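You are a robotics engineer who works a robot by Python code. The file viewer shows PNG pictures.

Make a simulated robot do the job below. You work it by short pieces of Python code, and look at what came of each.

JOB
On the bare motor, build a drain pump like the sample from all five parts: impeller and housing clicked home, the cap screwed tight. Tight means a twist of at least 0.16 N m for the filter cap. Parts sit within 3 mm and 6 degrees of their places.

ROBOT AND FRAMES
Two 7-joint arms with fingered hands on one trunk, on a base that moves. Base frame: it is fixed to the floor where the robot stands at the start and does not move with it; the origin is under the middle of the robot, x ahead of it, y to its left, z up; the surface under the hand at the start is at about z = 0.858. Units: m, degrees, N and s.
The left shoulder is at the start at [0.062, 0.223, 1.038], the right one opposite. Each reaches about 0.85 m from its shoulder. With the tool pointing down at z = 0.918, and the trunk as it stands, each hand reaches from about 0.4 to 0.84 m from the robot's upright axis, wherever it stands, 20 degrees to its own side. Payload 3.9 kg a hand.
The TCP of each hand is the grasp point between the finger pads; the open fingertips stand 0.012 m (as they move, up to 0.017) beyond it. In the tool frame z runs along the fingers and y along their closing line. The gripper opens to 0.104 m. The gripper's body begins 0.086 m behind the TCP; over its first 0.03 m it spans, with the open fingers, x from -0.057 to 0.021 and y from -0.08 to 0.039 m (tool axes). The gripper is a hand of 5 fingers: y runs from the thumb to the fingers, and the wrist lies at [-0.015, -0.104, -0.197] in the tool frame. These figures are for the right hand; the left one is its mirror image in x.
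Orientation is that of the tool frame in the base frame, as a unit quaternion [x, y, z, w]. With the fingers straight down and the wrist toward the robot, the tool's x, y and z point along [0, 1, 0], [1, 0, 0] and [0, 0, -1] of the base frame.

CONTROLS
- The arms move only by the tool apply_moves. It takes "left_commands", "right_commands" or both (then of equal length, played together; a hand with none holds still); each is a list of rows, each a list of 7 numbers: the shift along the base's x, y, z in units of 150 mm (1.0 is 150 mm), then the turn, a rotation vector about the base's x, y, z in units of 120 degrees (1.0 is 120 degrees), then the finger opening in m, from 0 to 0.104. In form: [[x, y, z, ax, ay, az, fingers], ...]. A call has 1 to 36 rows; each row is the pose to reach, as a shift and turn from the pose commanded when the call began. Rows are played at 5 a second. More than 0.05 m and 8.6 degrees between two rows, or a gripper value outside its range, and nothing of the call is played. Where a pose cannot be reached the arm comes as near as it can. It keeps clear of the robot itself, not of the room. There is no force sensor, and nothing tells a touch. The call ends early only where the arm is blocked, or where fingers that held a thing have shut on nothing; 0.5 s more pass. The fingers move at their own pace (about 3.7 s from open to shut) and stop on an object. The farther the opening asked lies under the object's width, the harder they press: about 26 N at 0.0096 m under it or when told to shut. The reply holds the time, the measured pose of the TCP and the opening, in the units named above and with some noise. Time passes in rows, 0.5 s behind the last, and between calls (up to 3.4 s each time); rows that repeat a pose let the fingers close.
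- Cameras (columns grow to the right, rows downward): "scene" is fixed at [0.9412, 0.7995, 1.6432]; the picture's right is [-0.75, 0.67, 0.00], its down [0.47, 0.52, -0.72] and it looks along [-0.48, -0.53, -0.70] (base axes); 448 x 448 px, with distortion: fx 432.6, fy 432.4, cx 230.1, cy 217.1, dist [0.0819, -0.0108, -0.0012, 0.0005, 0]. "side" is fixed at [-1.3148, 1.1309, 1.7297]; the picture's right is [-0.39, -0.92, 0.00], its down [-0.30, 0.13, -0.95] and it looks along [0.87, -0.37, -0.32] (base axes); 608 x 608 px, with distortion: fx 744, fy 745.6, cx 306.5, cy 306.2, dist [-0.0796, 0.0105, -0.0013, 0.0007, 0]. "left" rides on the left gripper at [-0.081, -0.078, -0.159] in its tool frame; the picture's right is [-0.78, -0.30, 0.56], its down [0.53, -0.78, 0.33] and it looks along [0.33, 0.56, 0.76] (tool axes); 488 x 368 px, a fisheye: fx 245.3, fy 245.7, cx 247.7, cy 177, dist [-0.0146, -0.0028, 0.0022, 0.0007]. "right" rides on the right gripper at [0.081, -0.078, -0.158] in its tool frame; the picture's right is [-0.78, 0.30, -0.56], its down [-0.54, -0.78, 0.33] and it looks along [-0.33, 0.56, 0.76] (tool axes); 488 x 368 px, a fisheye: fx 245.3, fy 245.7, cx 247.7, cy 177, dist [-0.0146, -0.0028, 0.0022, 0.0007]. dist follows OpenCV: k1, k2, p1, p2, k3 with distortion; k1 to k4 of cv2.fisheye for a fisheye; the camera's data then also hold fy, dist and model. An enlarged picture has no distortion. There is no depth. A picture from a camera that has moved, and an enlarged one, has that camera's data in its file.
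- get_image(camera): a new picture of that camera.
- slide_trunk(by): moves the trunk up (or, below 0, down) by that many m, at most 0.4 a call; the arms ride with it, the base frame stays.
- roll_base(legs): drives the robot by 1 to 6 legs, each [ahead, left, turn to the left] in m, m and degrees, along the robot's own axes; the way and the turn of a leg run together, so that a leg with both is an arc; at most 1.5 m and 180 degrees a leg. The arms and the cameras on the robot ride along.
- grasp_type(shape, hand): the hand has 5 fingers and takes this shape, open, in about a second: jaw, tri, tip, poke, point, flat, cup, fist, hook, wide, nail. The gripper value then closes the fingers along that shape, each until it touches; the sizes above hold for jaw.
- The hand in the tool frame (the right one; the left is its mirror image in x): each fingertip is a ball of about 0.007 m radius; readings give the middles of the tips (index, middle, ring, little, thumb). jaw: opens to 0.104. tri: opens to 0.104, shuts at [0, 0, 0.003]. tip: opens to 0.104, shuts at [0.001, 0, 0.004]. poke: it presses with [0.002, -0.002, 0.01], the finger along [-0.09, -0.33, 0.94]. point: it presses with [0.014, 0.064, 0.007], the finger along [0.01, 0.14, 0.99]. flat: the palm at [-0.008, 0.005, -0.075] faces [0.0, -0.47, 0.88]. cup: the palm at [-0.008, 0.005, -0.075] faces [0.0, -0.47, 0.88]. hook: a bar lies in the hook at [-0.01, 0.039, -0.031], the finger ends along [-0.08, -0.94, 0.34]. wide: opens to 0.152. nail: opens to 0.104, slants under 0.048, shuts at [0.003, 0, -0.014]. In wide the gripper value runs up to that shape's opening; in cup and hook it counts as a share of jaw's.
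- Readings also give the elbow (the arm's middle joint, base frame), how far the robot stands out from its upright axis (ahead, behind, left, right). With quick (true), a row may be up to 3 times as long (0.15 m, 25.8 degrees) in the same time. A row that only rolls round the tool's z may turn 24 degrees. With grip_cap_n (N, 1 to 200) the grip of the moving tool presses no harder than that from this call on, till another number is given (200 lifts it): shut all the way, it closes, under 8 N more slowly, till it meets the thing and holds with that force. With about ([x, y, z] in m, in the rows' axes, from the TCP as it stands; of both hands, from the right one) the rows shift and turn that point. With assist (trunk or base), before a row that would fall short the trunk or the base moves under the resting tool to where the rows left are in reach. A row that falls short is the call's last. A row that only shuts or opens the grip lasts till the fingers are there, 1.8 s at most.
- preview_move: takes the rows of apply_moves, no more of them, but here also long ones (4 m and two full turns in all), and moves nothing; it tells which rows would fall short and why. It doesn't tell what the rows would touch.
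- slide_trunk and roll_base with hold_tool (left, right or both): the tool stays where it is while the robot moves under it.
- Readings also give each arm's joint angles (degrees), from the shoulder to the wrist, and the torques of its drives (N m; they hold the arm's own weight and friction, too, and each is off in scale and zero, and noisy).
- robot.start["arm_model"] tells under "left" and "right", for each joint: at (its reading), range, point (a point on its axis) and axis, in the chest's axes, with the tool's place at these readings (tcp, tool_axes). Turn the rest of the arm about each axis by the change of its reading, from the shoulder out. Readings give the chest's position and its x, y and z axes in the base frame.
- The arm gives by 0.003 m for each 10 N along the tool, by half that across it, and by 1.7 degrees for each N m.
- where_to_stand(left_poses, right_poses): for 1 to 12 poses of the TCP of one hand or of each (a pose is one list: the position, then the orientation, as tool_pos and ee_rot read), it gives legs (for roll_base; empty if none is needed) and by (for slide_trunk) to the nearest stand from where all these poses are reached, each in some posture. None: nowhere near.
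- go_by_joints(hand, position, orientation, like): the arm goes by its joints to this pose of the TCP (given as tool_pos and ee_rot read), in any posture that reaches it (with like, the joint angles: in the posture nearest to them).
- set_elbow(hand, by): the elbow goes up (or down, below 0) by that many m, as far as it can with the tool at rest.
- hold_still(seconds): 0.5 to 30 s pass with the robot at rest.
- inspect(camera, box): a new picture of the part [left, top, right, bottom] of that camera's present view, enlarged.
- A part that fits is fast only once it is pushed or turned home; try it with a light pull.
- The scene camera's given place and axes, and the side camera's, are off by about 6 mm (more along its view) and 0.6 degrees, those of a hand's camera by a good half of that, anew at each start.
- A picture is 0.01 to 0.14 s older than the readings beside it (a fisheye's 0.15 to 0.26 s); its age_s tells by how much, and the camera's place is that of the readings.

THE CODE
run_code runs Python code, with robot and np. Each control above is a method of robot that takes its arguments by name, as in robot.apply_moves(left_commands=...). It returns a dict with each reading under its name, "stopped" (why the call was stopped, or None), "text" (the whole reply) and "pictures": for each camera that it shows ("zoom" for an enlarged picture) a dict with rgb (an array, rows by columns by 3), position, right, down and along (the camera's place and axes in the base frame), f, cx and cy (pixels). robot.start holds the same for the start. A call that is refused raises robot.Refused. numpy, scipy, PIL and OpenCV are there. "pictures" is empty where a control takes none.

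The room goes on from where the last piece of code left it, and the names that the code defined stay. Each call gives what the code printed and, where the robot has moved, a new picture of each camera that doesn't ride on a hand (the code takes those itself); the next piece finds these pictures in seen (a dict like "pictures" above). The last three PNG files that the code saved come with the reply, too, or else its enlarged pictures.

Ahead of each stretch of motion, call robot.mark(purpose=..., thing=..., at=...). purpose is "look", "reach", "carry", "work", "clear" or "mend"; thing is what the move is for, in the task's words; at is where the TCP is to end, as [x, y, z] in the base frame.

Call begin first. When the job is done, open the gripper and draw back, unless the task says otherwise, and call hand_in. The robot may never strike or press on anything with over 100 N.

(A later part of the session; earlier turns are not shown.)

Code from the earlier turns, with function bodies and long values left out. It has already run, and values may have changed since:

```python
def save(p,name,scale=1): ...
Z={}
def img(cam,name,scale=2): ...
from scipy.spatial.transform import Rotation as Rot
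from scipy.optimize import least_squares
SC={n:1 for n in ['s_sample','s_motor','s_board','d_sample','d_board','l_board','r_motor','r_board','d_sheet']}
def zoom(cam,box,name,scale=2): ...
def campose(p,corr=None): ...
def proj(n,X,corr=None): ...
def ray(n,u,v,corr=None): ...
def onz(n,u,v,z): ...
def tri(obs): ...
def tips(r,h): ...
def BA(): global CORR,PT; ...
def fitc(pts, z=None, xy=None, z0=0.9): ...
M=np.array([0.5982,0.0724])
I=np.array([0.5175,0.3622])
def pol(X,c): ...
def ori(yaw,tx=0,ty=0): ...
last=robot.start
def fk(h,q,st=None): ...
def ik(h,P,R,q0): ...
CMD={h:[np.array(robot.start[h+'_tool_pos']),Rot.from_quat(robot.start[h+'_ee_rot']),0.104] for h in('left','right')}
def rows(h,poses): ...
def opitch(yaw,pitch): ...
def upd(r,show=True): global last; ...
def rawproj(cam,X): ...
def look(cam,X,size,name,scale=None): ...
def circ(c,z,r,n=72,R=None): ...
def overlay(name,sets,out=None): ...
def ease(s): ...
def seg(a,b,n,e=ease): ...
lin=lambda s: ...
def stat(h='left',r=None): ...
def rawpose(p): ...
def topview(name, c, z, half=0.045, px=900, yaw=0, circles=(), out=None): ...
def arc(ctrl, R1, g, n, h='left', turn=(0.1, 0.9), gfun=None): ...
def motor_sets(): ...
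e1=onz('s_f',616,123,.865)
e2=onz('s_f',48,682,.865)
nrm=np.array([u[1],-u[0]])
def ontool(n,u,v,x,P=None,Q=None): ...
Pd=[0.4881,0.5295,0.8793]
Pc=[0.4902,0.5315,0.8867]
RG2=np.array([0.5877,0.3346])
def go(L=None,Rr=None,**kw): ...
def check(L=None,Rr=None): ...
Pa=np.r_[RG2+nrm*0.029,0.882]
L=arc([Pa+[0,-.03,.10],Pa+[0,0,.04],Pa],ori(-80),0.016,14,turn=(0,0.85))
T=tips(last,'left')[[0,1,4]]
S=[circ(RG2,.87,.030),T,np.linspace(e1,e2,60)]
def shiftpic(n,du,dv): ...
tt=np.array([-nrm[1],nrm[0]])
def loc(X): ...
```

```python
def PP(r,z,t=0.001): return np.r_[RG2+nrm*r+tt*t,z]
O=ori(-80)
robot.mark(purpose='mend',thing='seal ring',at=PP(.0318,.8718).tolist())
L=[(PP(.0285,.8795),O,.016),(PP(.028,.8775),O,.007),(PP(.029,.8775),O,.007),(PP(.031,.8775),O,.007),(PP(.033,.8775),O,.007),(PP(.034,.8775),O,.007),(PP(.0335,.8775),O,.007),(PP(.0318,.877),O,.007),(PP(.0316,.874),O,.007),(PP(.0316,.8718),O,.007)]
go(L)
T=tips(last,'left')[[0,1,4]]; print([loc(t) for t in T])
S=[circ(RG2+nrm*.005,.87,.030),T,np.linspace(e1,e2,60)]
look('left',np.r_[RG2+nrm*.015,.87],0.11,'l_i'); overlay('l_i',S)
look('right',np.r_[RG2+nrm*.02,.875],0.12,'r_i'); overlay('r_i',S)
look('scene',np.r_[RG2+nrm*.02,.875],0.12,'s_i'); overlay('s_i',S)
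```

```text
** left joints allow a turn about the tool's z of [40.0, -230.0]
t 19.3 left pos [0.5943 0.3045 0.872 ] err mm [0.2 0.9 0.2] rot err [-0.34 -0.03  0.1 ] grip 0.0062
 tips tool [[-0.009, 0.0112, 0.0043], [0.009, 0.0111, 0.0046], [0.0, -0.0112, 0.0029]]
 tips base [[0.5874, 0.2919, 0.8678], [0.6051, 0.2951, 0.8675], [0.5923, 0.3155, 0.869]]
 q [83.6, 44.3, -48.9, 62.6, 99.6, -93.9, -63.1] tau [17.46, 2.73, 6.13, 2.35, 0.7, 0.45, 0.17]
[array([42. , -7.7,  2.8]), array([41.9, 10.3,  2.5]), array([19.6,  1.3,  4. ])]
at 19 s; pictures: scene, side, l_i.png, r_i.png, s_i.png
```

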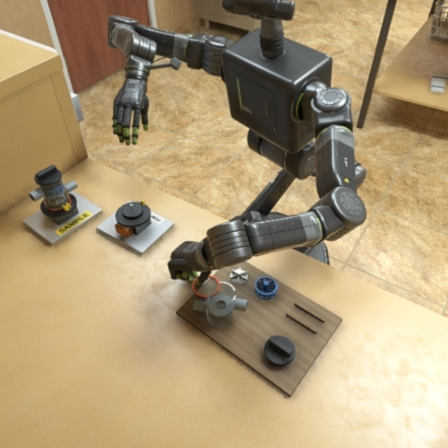

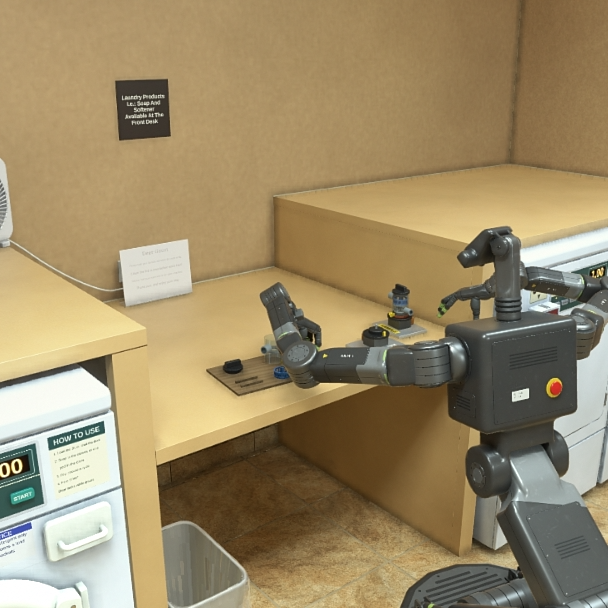

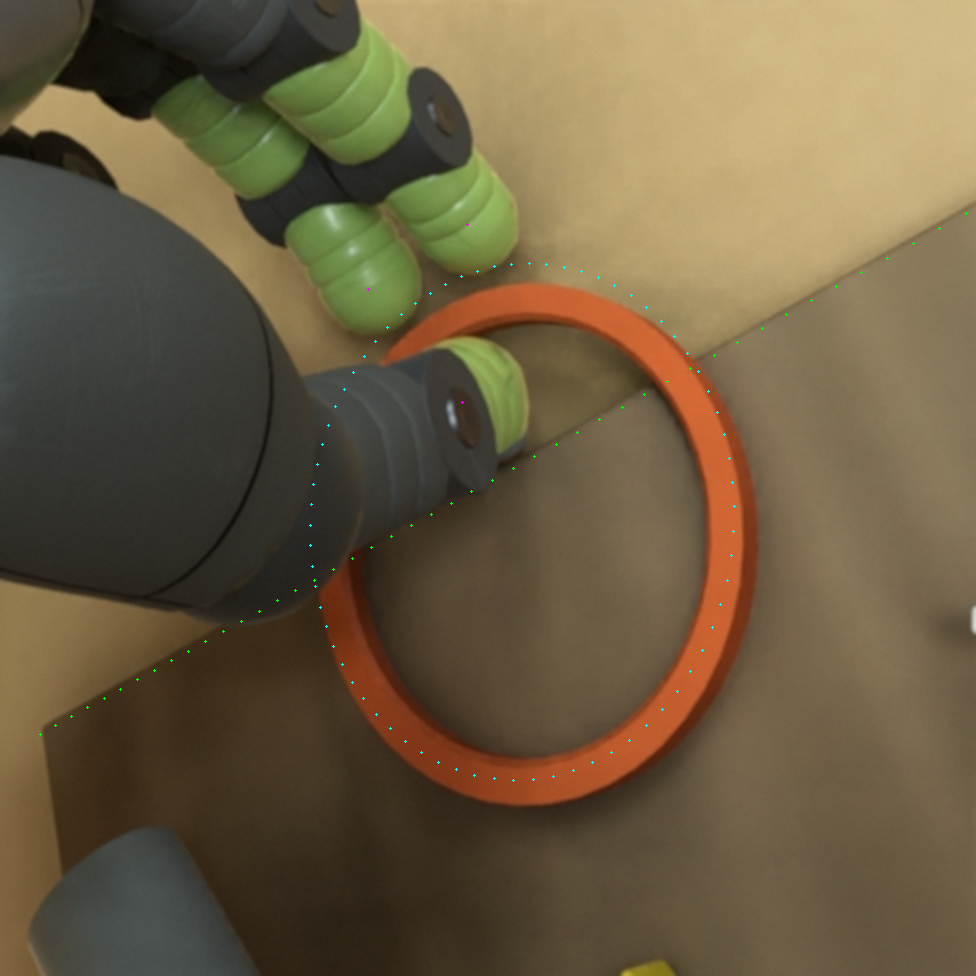

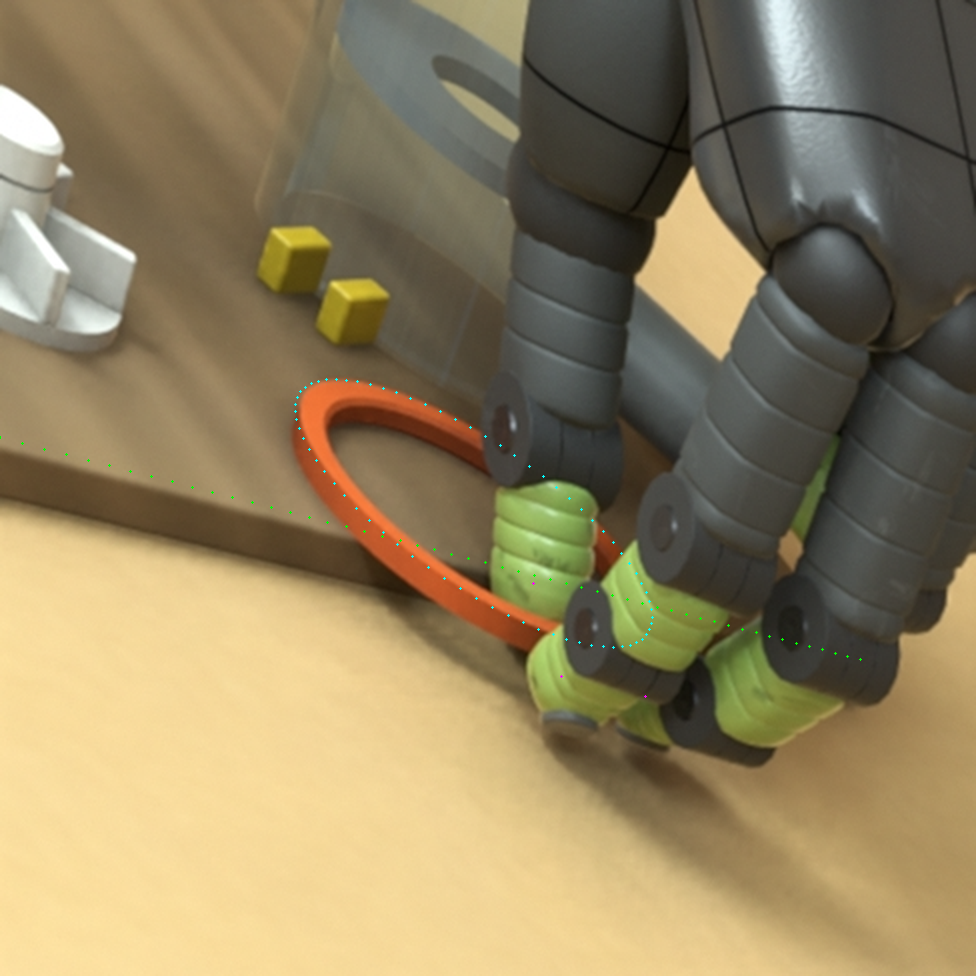

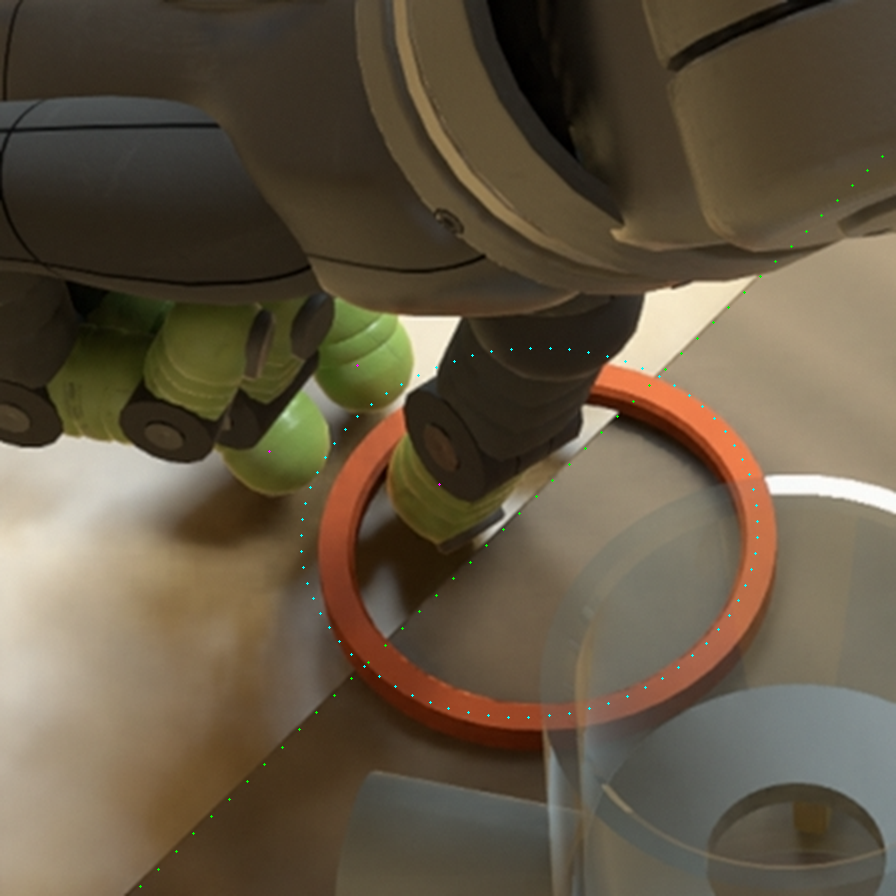

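```python
shiftpic('r_i',11,12); shiftpic('l_i',2,-6)
print('thumb',loc(tri([('l_i',468,397),('r_i',541,598),('s_i',446,485)])))
print('index',loc(tri([('l_i',468,222),('r_i',572,673),('s_i',364,362)])))
print('middle',loc(tri([('l_i',370,283),('s_i',275,441)])))
robot.mark(purpose='mend',thing='seal ring',at=PP(.0316,.885).tolist())
go([(PP(.0316,.8714),O,.007)]+[(PP(.0316,.8714),O,0.0)]*2,grip_cap_n=2.5)
T=tips(last,'left')[[0,1,4]]; print([loc(t) for t in T])
S=[circ(RG2+nrm*.004,.87,.030),T,np.linspace(e1,e2,60)]
look('left',np.r_[RG2+nrm*.015,.87],0.11,'l_j',1.5); overlay('l_j',S)
look('right',np.r_[RG2+nrm*.02,.875],0.12,'r_j',1.5); overlay('r_j',S)
look('scene',np.r_[RG2+nrm*.02,.875],0.12,'s_j',1.5); overlay('s_j',S)
```

```text
thumb [19.4  0.8  3.6]
index [40.8 -7.8  4.5]
middle [41.3  9.4  4.2]
** left joints allow a turn about the tool's z of [40.0, -230.0]
t 20.5 left pos [0.5943 0.3046 0.872 ] err mm [0.2 1.  0.6] rot err [-0.34 -0.03  0.1 ] grip 0.0
 tips tool [[-0.0094, 0.0069, 0.0043], [0.0081, 0.0076, 0.0042], [-0.0001, -0.0082, 0.0023]]
 tips base [[0.5863, 0.2961, 0.8677], [0.6036, 0.2985, 0.8678], [0.5928, 0.3126, 0.8697]]
 q [83.6, 44.3, -48.9, 62.6, 99.6, -93.9, -63.1] tau [17.67, 2.0, 6.02, 2.23, 0.72, 0.37, 0.13]
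[array([37.6, -8.1,  2.7]), array([38.3,  9.4,  2.8]), array([22.5,  1.2,  4.7])]
at 21 s; pictures: scene, side, l_j.png, r_j.png, s_j.png
```

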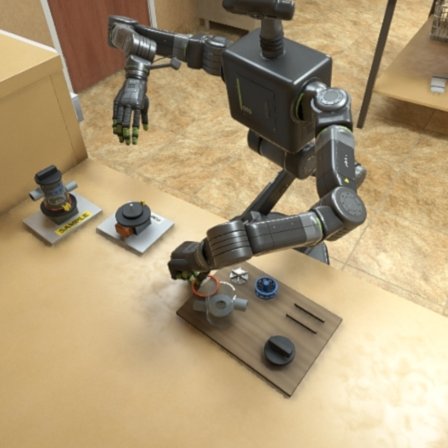

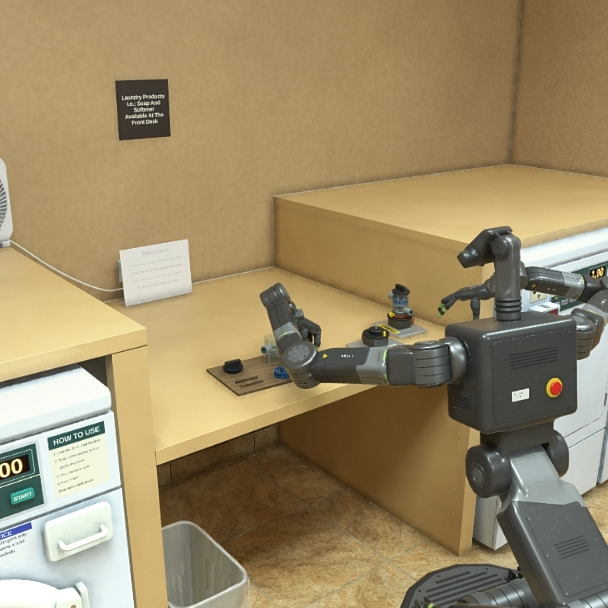

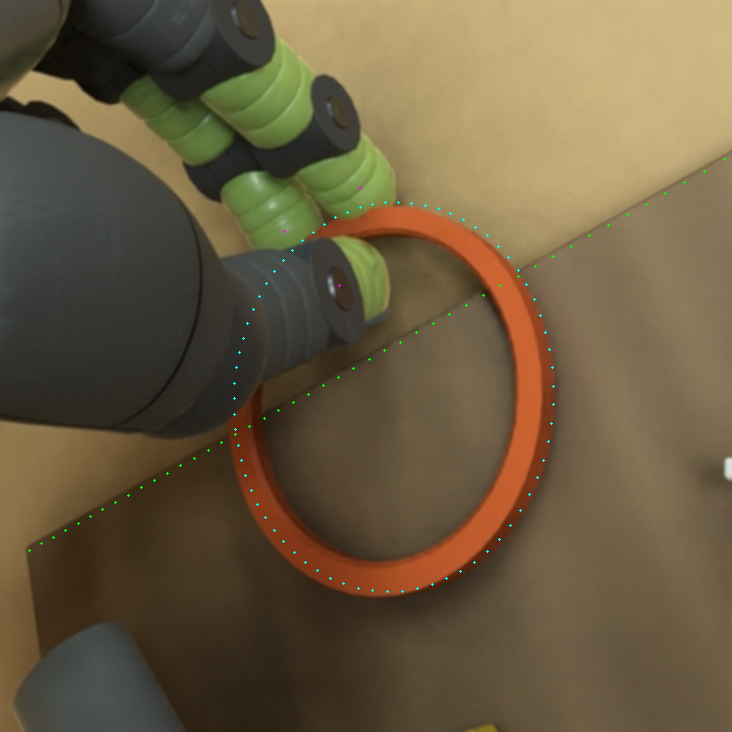

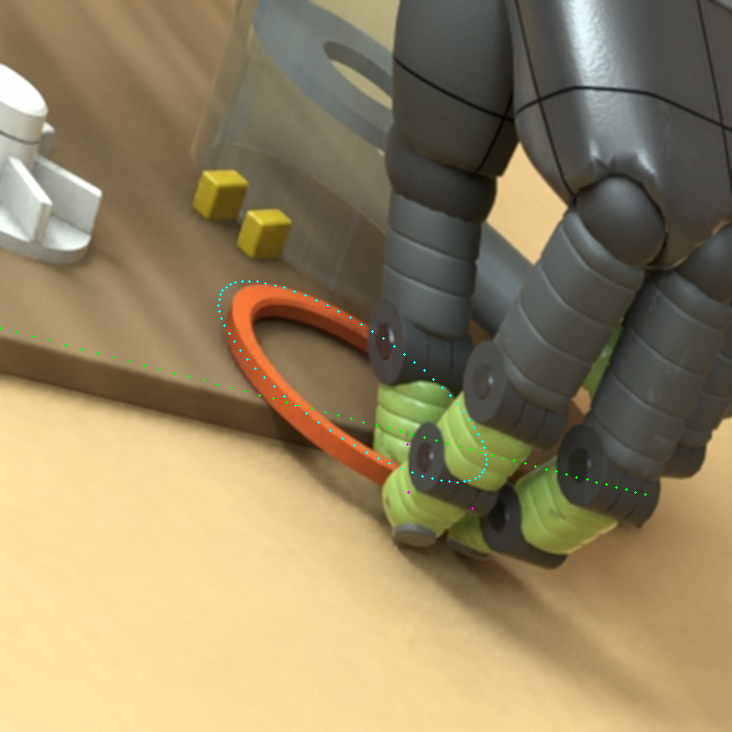

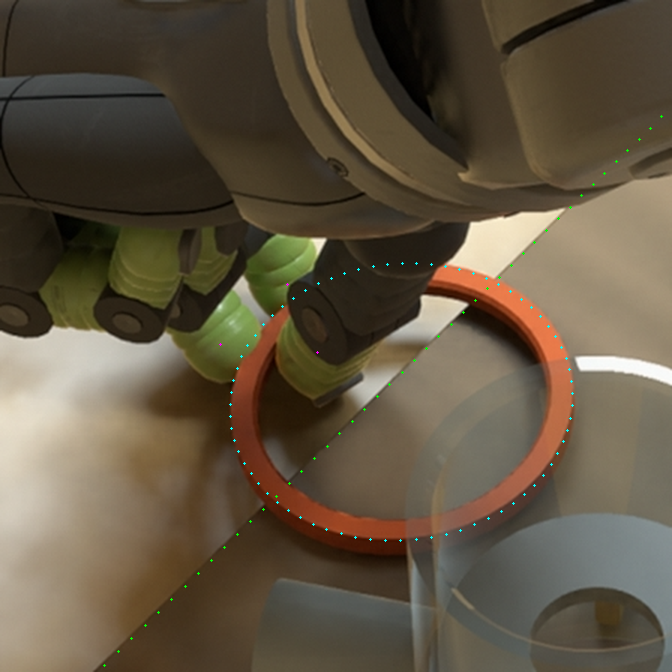

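```python
def handbox(name,scale=1.5): return zoom('left',[205,160,345,300],name,scale)
handbox('l_k0',1)
go(seg(CMD['left'],(PP(.0316,.8875),O,0.0),3))
handbox('l_k1',1)
look('right',np.r_[RG2+nrm*.02,.885],0.12,'r_k',1.5)
```

```text
** left joints allow a turn about the tool's z of [40.0, -230.0]
t 21.5 left pos [0.5949 0.3052 0.8881] err mm [0.8 1.6 0.6] rot err [-0.34 -0.03  0.21] grip 0.0
 tips tool [[-0.0094, 0.0069, 0.0043], [0.0081, 0.0076, 0.0042], [-0.0001, -0.0082, 0.0023]]
 tips base [[0.5869, 0.2967, 0.8838], [0.6042, 0.2991, 0.8839], [0.5933, 0.3132, 0.8858]]
 q [85.5, 43.9, -48.6, 61.8, 99.5, -95.5, -62.4] tau [18.09, 1.42, 6.04, 1.95, 0.66, 0.29, 0.13]
at 22 s; pictures: scene, side, l_k0.png, l_k1.png, r_k.png
```

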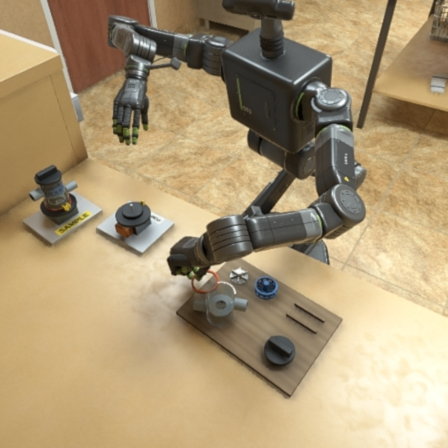

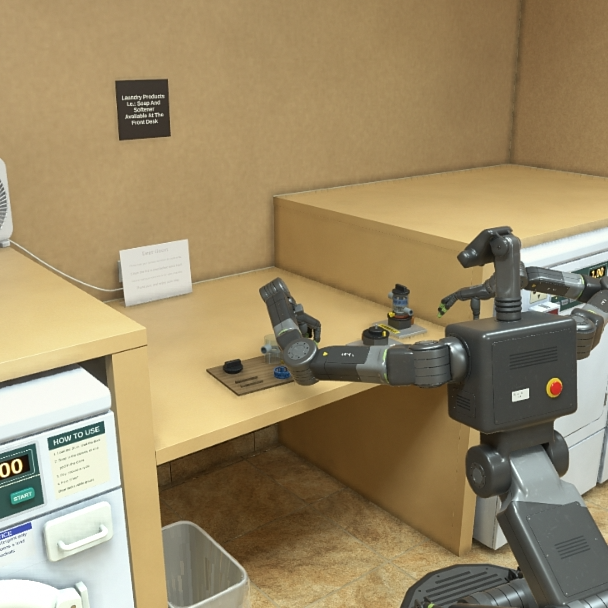

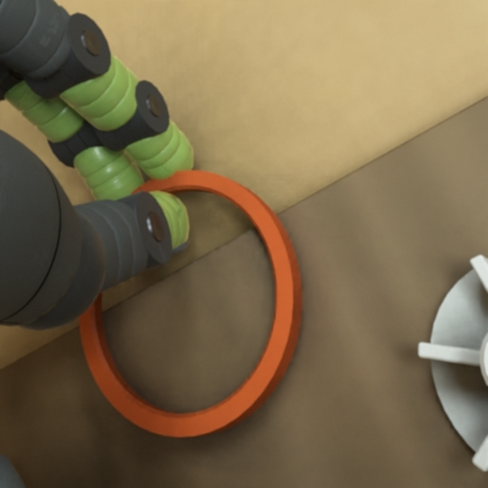

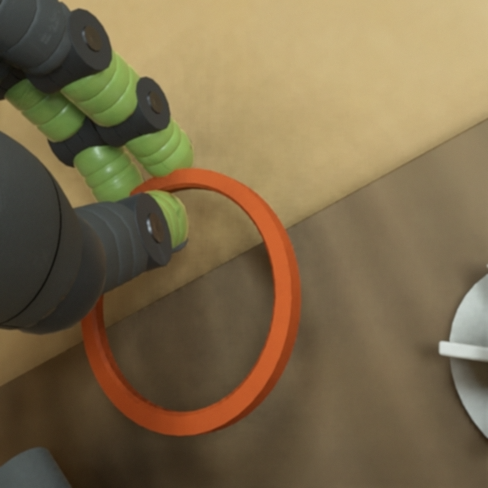

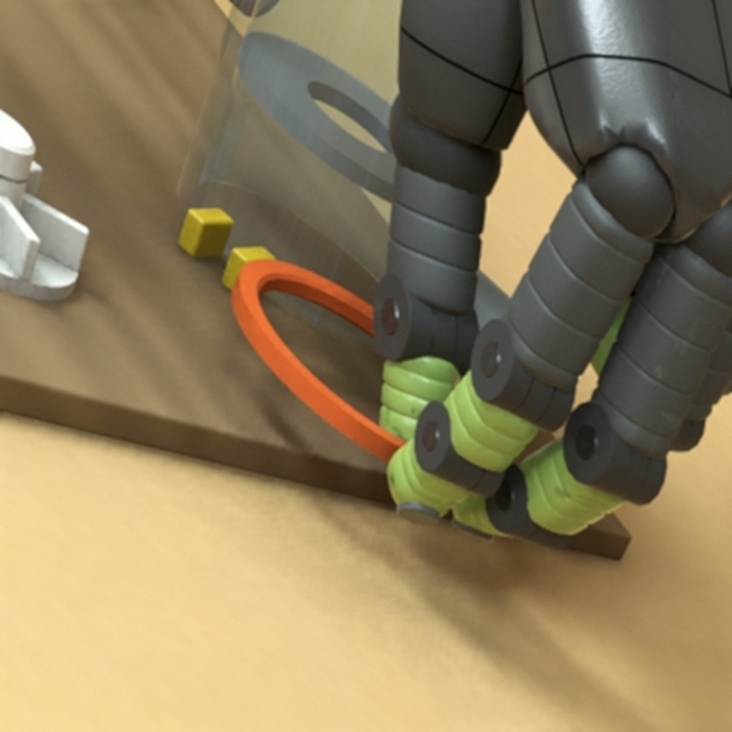

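```python
p0=CMD['left'][0]; Pm=np.r_[M+nrm*0.0265,0.953]
L=arc([p0+[0,-.01,.04],np.r_[M+[0,.10],.965],Pm+[0,0.01,.012],Pm],O,0.0,12)
check(L)
robot.mark(purpose='carry',thing='seal ring',at=[float(Pm[0]),float(Pm[1]),0.936])
go(L)
handbox('l_k2',1)
look('left',np.r_[M,.935],0.11,'l_e',2); overlay('l_e',motor_sets()+[circ(M,.954,.03)])
look('right',np.r_[M,.935],0.13,'r_e',2); overlay('r_e',motor_sets()+[circ(M,.954,.03)])
look('side',np.r_[M,.935],0.14,'d_e',1.5); overlay('d_e',motor_sets()+[circ(M,.954,.03)])
```

```text
** left joints allow a turn about the tool's z of [40.0, -180.0]
t 24.4 left pos [0.6034 0.0475 0.9532] err mm [0.6 1.2 0.2] rot err [-0.24  0.09  0.1 ] grip 0.0004
 tips tool [[-0.0094, 0.0069, 0.0043], [0.0088, 0.0068, 0.0027], [-0.0018, -0.0078, 0.0026]]
 tips base [[0.5953, 0.039, 0.9489], [0.6133, 0.0423, 0.9505], [0.6003, 0.0549, 0.9506]]
 q [94.7, 18.8, -54.1, 65.8, 91.9, -87.8, -34.7] tau [19.58, -0.14, 6.28, 1.98, 0.5, 0.72, 0.09]
at 24 s; pictures: scene, side, l_e.png, r_e.png, d_e.png
```

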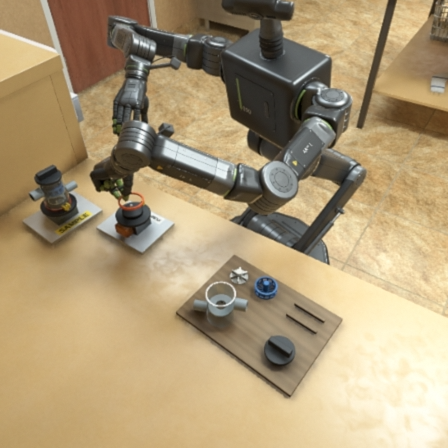

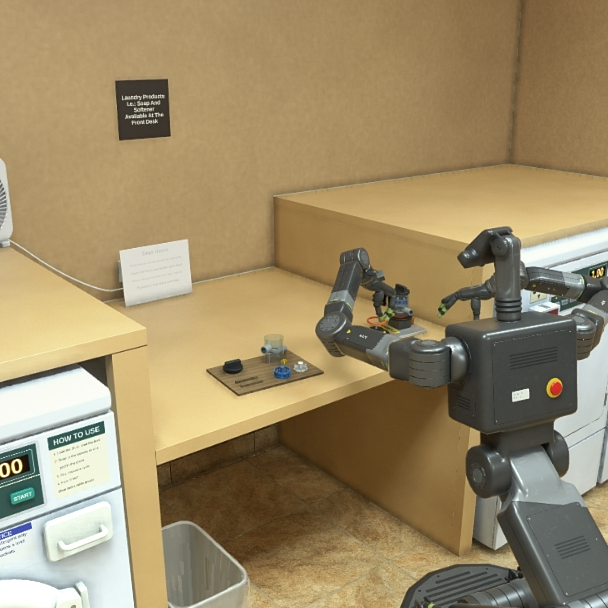

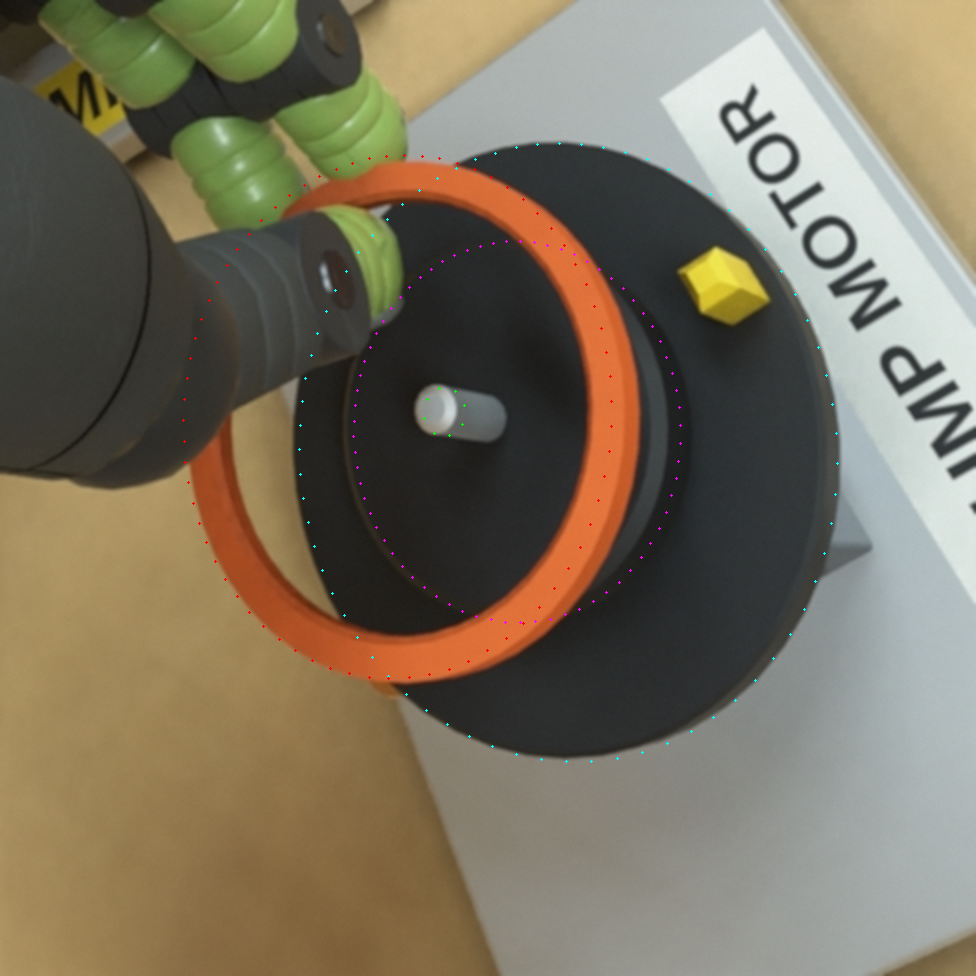

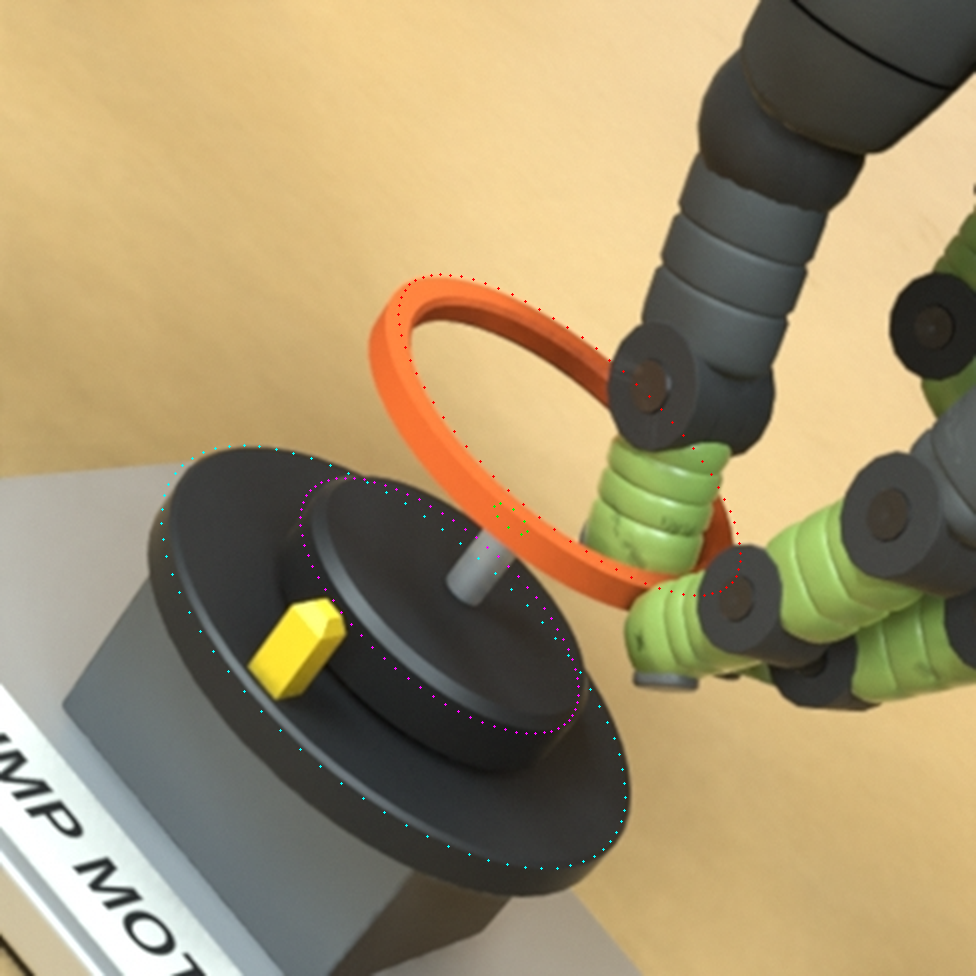

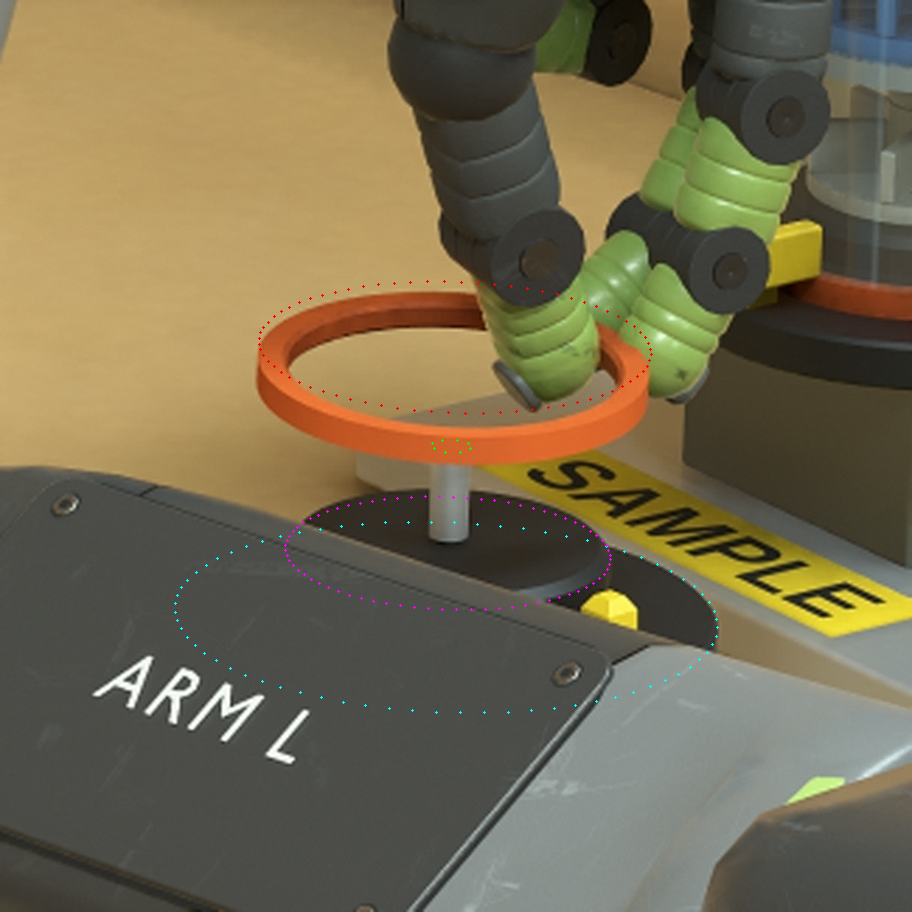

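```python
def anchor(n,obs):
    d=np.mean([np.array([u,v])-proj(n,X)[0] for X,u,v in obs],axis=0); print(n,'shift',d.round(1),[(np.array([u,v])-proj(n,X)[0]-d).round(1).tolist() for X,u,v in obs]); shiftpic(n,*d)
def fit3(pts,c0,r=None,prior=None):
    # pts: list of (name,(u,v) list, radius, dz along the axis)
    def f(x):
        Rm=Rot.from_rotvec([x[3],x[4],0]); nz=Rm.apply([0,0,1]); res=[]
        for n,uv,rad,dz in pts:
            c=x[:3]+nz*dz
            if rad==0:
                for p in uv: res+=list(proj(n,c)[0]-p)
                continue
            E=proj(n,circ(c,c[2],rad,1440,Rm))
            for p in uv:
                i=np.argmin(np.linalg.norm(E-p,axis=1)); t=E[(i+1)%1440]-E[i-1]; t/=np.linalg.norm(t); d=np.array(p)-E[i]; res.append(t[0]*d[1]-t[1]*d[0])
        if prior: res+=list(np.degrees(x[3:5])/prior)
        return np.array(res)
    s=least_squares(f,np.r_[c0,0,0],x_scale=[.001,.001,.001,.02,.02],loss='soft_l1',f_scale=2)
    print('centre',s.x[:3],'off M mm',((s.x[:2]-M)*1000).round(2),'tilt rotvec deg',np.degrees(s.x[3:]).round(1),'res',s.fun.round(1))
    return s.x
anchor('l_e',[(PT['shaft'],436,409),(PT['lug'],697,273),(PT['Ptr'],660,98),(PT['Pbr'],765,27)])
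anchor('r_e',[(PT['lug'],331,613)])
x=fit3([('l_e',[(410,160),(625,410),(410,683),(190,460),(250,618),(560,232)],.030,0),('r_e',[(440,277),(385,325),(545,313),(470,485),(570,565),(733,535)],.030,0),('d_e',[(258,355),(440,292),(455,428),(650,368)],.030,0)],np.r_[M,.953])
```

```text
l_e shift [-10.1  -2.4] [[1.0, -0.0], [-8.8, -1.1], [3.3, 0.5], [4.5, 0.5]]
r_e shift [13.7  0.2] [[0.0, 0.0]]
centre [0.5969 0.0733 0.9517] off M mm [-1.28  0.93] tilt rotvec deg [ 1.9 -2.3] res [ 2.9 -1.2  0.7 -0.9  4.  -2.1  0.7  6.8 -2.   3.9  0.8 -2.5  0.2  3.  -6.7  3.9]
at 24 s; pictures: none, as the robot has not moved
```

```python
RA={'blockL':onz('r_c',109,627,.870),'lugL':onz('r_c',299,590,.9098),'lugR':onz('r_c',331,622,.9098),'lugT':onz('r_c',380,518,.924),'blockR':onz('r_c',361,926,.870)}
anchor('l_e',[(PT['shaft'],436,409),(PT['Ptr'],660,98),(PT['Pbr'],765,27)])
anchor('r_e',[(RA['blockL'],63,705),(RA['lugL'],248,667),(RA['lugR'],280,699),(RA['lugT'],329,598)])
x=fit3([('l_e',[(410,160),(625,410),(410,683),(190,460),(250,618),(560,232)],.030,0),('r_e',[(440,277),(388,325),(545,313),(470,485),(570,565),(733,535)],.030,0),('d_e',[(258,355),(440,292),(455,428),(650,368)],.030,0)],np.r_[M,.953])
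look('scene',np.r_[M,.935],0.13,'s_e')
for n in ('s_e','r_e','l_e'): overlay(n,motor_sets()+[circ(x,x[2],.03,72,Rot.from_rotvec([x[3],x[4],0]))])
```

```text
l_e shift [2.9 0.4] [[-1.9, -0.4], [0.3, 0.2], [1.6, 0.2]]
r_e shift [-6.2  1.4] [[-0.2, -0.1], [-0.7, -0.8], [-0.2, -0.1], [1.1, 0.9]]
centre [0.5972 0.0733 0.9521] off M mm [-1.03  0.85] tilt rotvec deg [ 1.8 -2.2] res [ 2.4  0.   0.5 -1.5  3.3 -1.7  0.1  1.2 -0.5  2.8  0.3  0.6  0.7 -0.1 -2.9  2.8]
at 24 s; pictures: s_e.png, r_e.png, l_e.png
```

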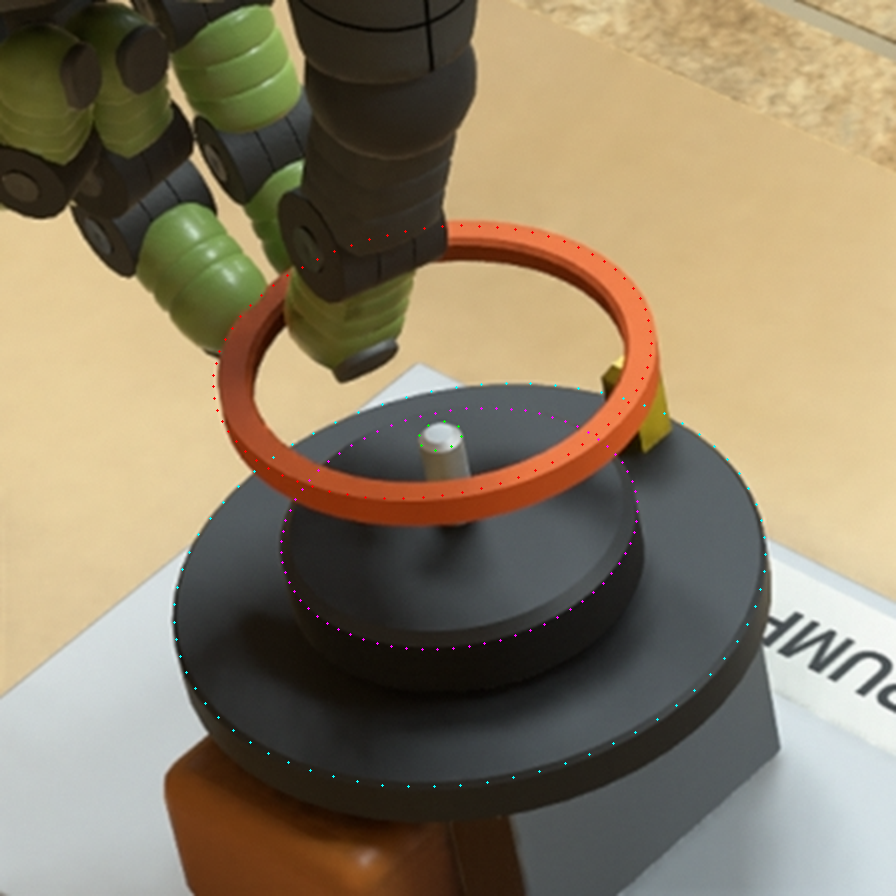

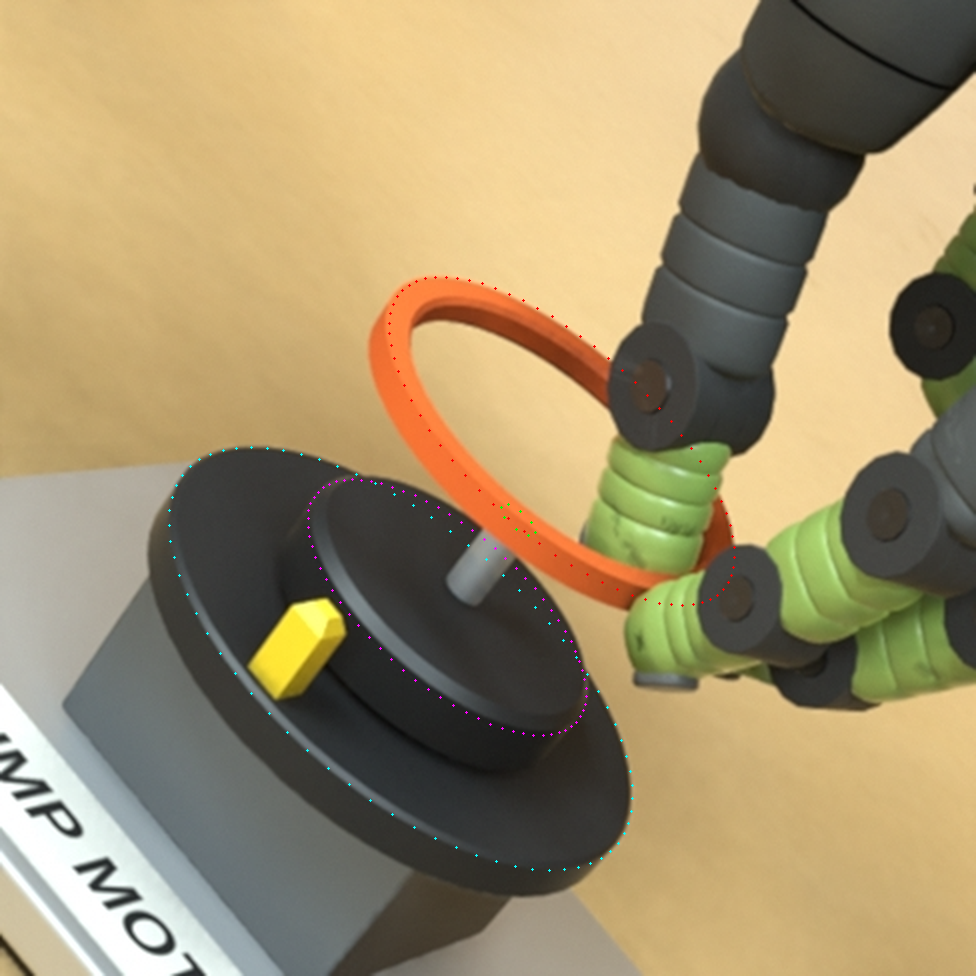

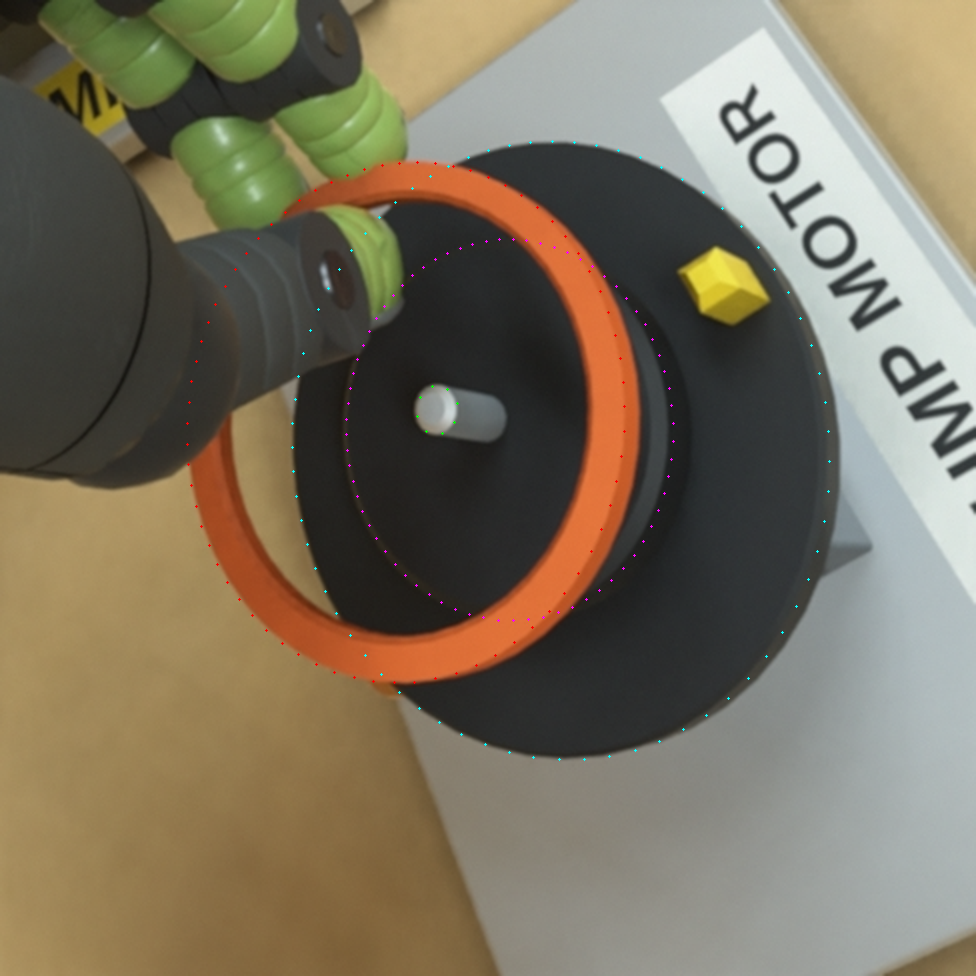

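```python
Pr=np.r_[CMD['left'][0][:2]+[0.0012,-0.0007],0.935]
robot.mark(purpose='carry',thing='seal ring',at=Pr.tolist())
go(seg(CMD['left'],(Pr,O,0.0),4)+[(Pr,O,0.0),(Pr,O,0.007)])
look('left',np.r_[M,.925],0.11,'l_m',1.5)
look('right',np.r_[M,.925],0.13,'r_m',1.5)
look('scene',np.r_[M,.925],0.13,'s_m',1.5)
```

```text
** left joints allow a turn about the tool's z of [40.0, -180.0]
t 27.4 left pos [0.6046 0.0458 0.9363] err mm [0.6 0.2 1.3] rot err [-0.24  0.09  0.1 ] grip 0.006
 tips tool [[-0.0087, 0.0113, 0.0038], [0.0093, 0.0104, 0.0044], [-0.0003, -0.0121, 0.0034]]
 tips base [[0.598, 0.0331, 0.9326], [0.6156, 0.0372, 0.9319], [0.6022, 0.0576, 0.9329]]
 q [92.7, 19.1, -54.3, 66.6, 91.1, -86.5, -35.2] tau [20.24, -0.1, 6.2, 1.71, 0.54, 0.57, 0.08]
at 27 s; pictures: scene, side, l_m.png, r_m.png, s_m.png
```

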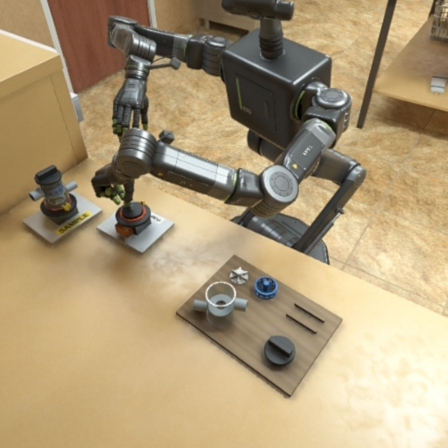

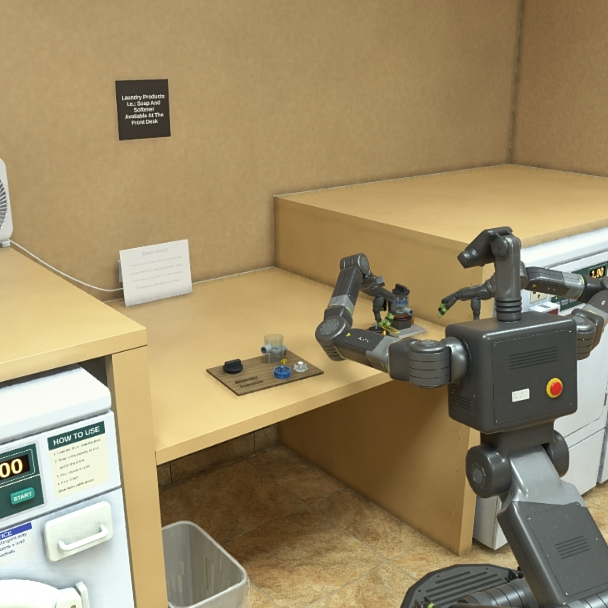

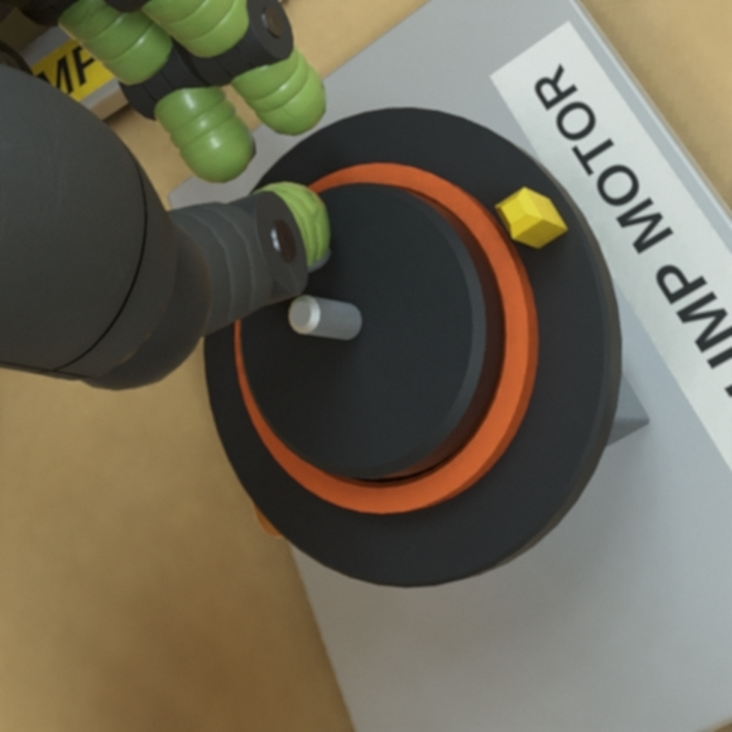

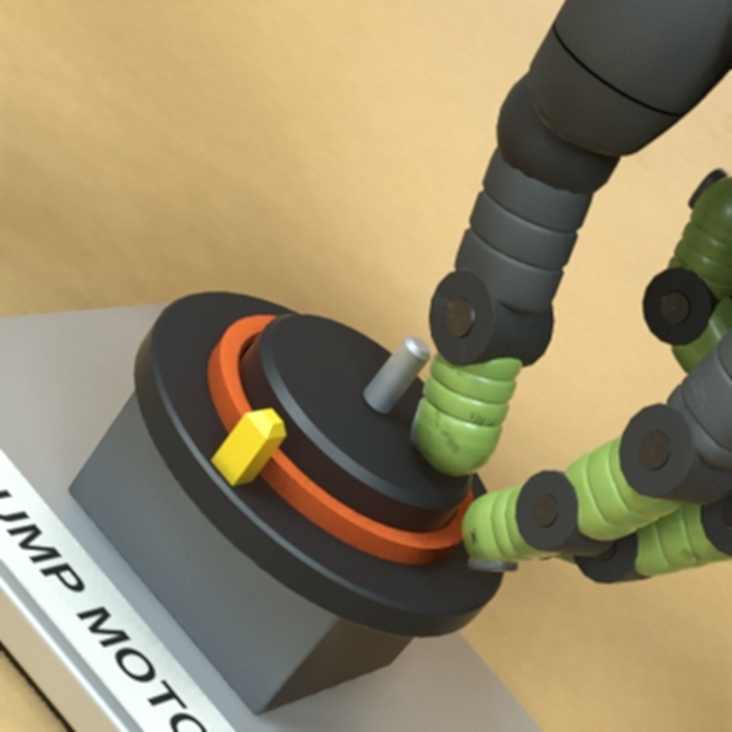

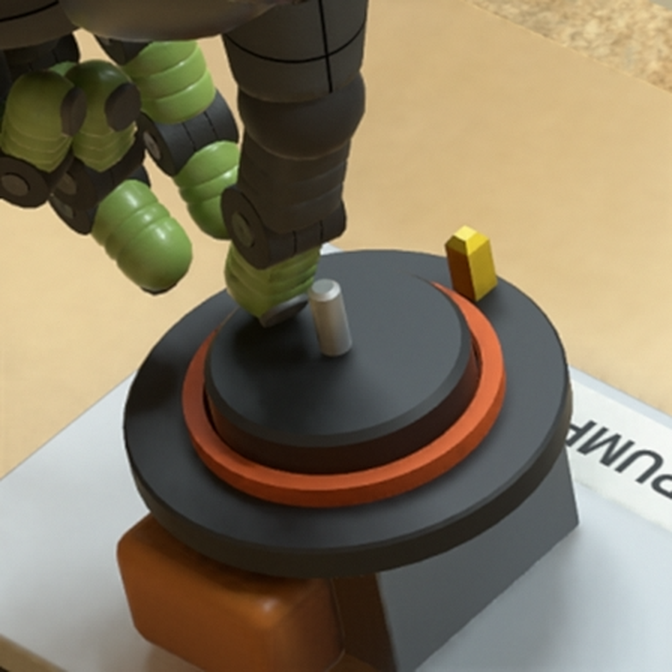

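```python
Pu=CMD['left'][0]+[-0.003,0.012,0.035]
robot.mark(purpose='clear',thing='seal ring',at=Pu.tolist())
go(arc([CMD['left'][0]+[0,0,.03],Pu],O,0.007,4,gfun=lambda e:0.007 if e<0.6 else 0.03))
robot.mark(purpose='reach',thing='impeller',at=[float(I[0]),float(I[1]),0.886])
upd(robot.grasp_type(shape='tip',hand='left'),False); stat()
O=ori(-50); Pa=np.r_[I,0.897]
L=arc([np.r_[0.56,0.22,0.985],np.r_[I,0.97],np.r_[I,.93],Pa],O,0.026,16)
check(L); go(L)
T=tips(last,'left')[[0,4]]
S=[circ(I,.8688,.0202),circ(I,.8865,.0075,24),T]
look('left',np.r_[I,.88],0.09,'l_n'); overlay('l_n',S)
look('right',np.r_[I,.885],0.10,'r_n'); overlay('r_n',S)
look('scene',np.r_[I,.885],0.12,'s_n'); overlay('s_n',S)
```

```text
** left joints allow a turn about the tool's z of [40.0, -180.0]
t 28.7 left pos [0.602  0.0577 0.969 ] err mm [ 1.   0.1 -1. ] rot err [-0.34 -0.03  0.21] grip 0.028
 tips tool [[-0.0091, 0.023, 0.0035], [0.01, 0.0214, 0.0045], [-0.001, -0.023, 0.0033]]
 tips base [[0.5971, 0.0334, 0.9656], [0.6156, 0.0384, 0.9646], [0.5969, 0.0801, 0.9656]]
 q [96.6, 19.9, -54.2, 65.4, 93.6, -89.1, -34.8] tau [19.67, -0.35, 6.08, 1.85, 0.48, 0.6, 0.17]
t 29.6 left pos [0.6018 0.0574 0.9688] err mm [ 0.8 -0.2 -1.2] rot err [-0.24  0.09  0.1 ] grip 0.1014
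 tips tool [[-0.0014, 0.0557, 0.0031], [0.009, -0.0038, -0.0427], [0.0003, -0.059, 0.0018]]
 tips base [[0.6102, 0.0023, 0.9659], [0.6101, 0.0629, 1.0115], [0.5917, 0.1155, 0.9668]]
 q [96.5, 19.8, -54.2, 65.4, 93.6, -89.2, -34.8] tau [20.08, -0.88, 5.97, 1.59, 0.45, 0.66, 0.11]
** left joints allow a turn about the tool's z of [130.0, -200.0]
t 33.8 left pos [0.518  0.3627 0.8963] err mm [ 0.5  0.5 -0.7] rot err [-0.25  0.03  0.24] grip 0.0275
 tips tool [[-0.0005, 0.0204, 0.0036], [0.0086, -0.0043, -0.047], [0.0004, -0.0219, 0.0032]]
 tips base [[0.5308, 0.3468, 0.8928], [0.5218, 0.3717, 0.9433], [0.5042, 0.3797, 0.893]]
 q [73.1, 68.7, -43.3, 93.1, 99.5, -78.6, -29.6] tau [12.62, 4.88, 7.23, 0.8, 0.29, 0.6, 0.17]
at 34 s; pictures: scene, side, l_n.png, r_n.png, s_n.png
```

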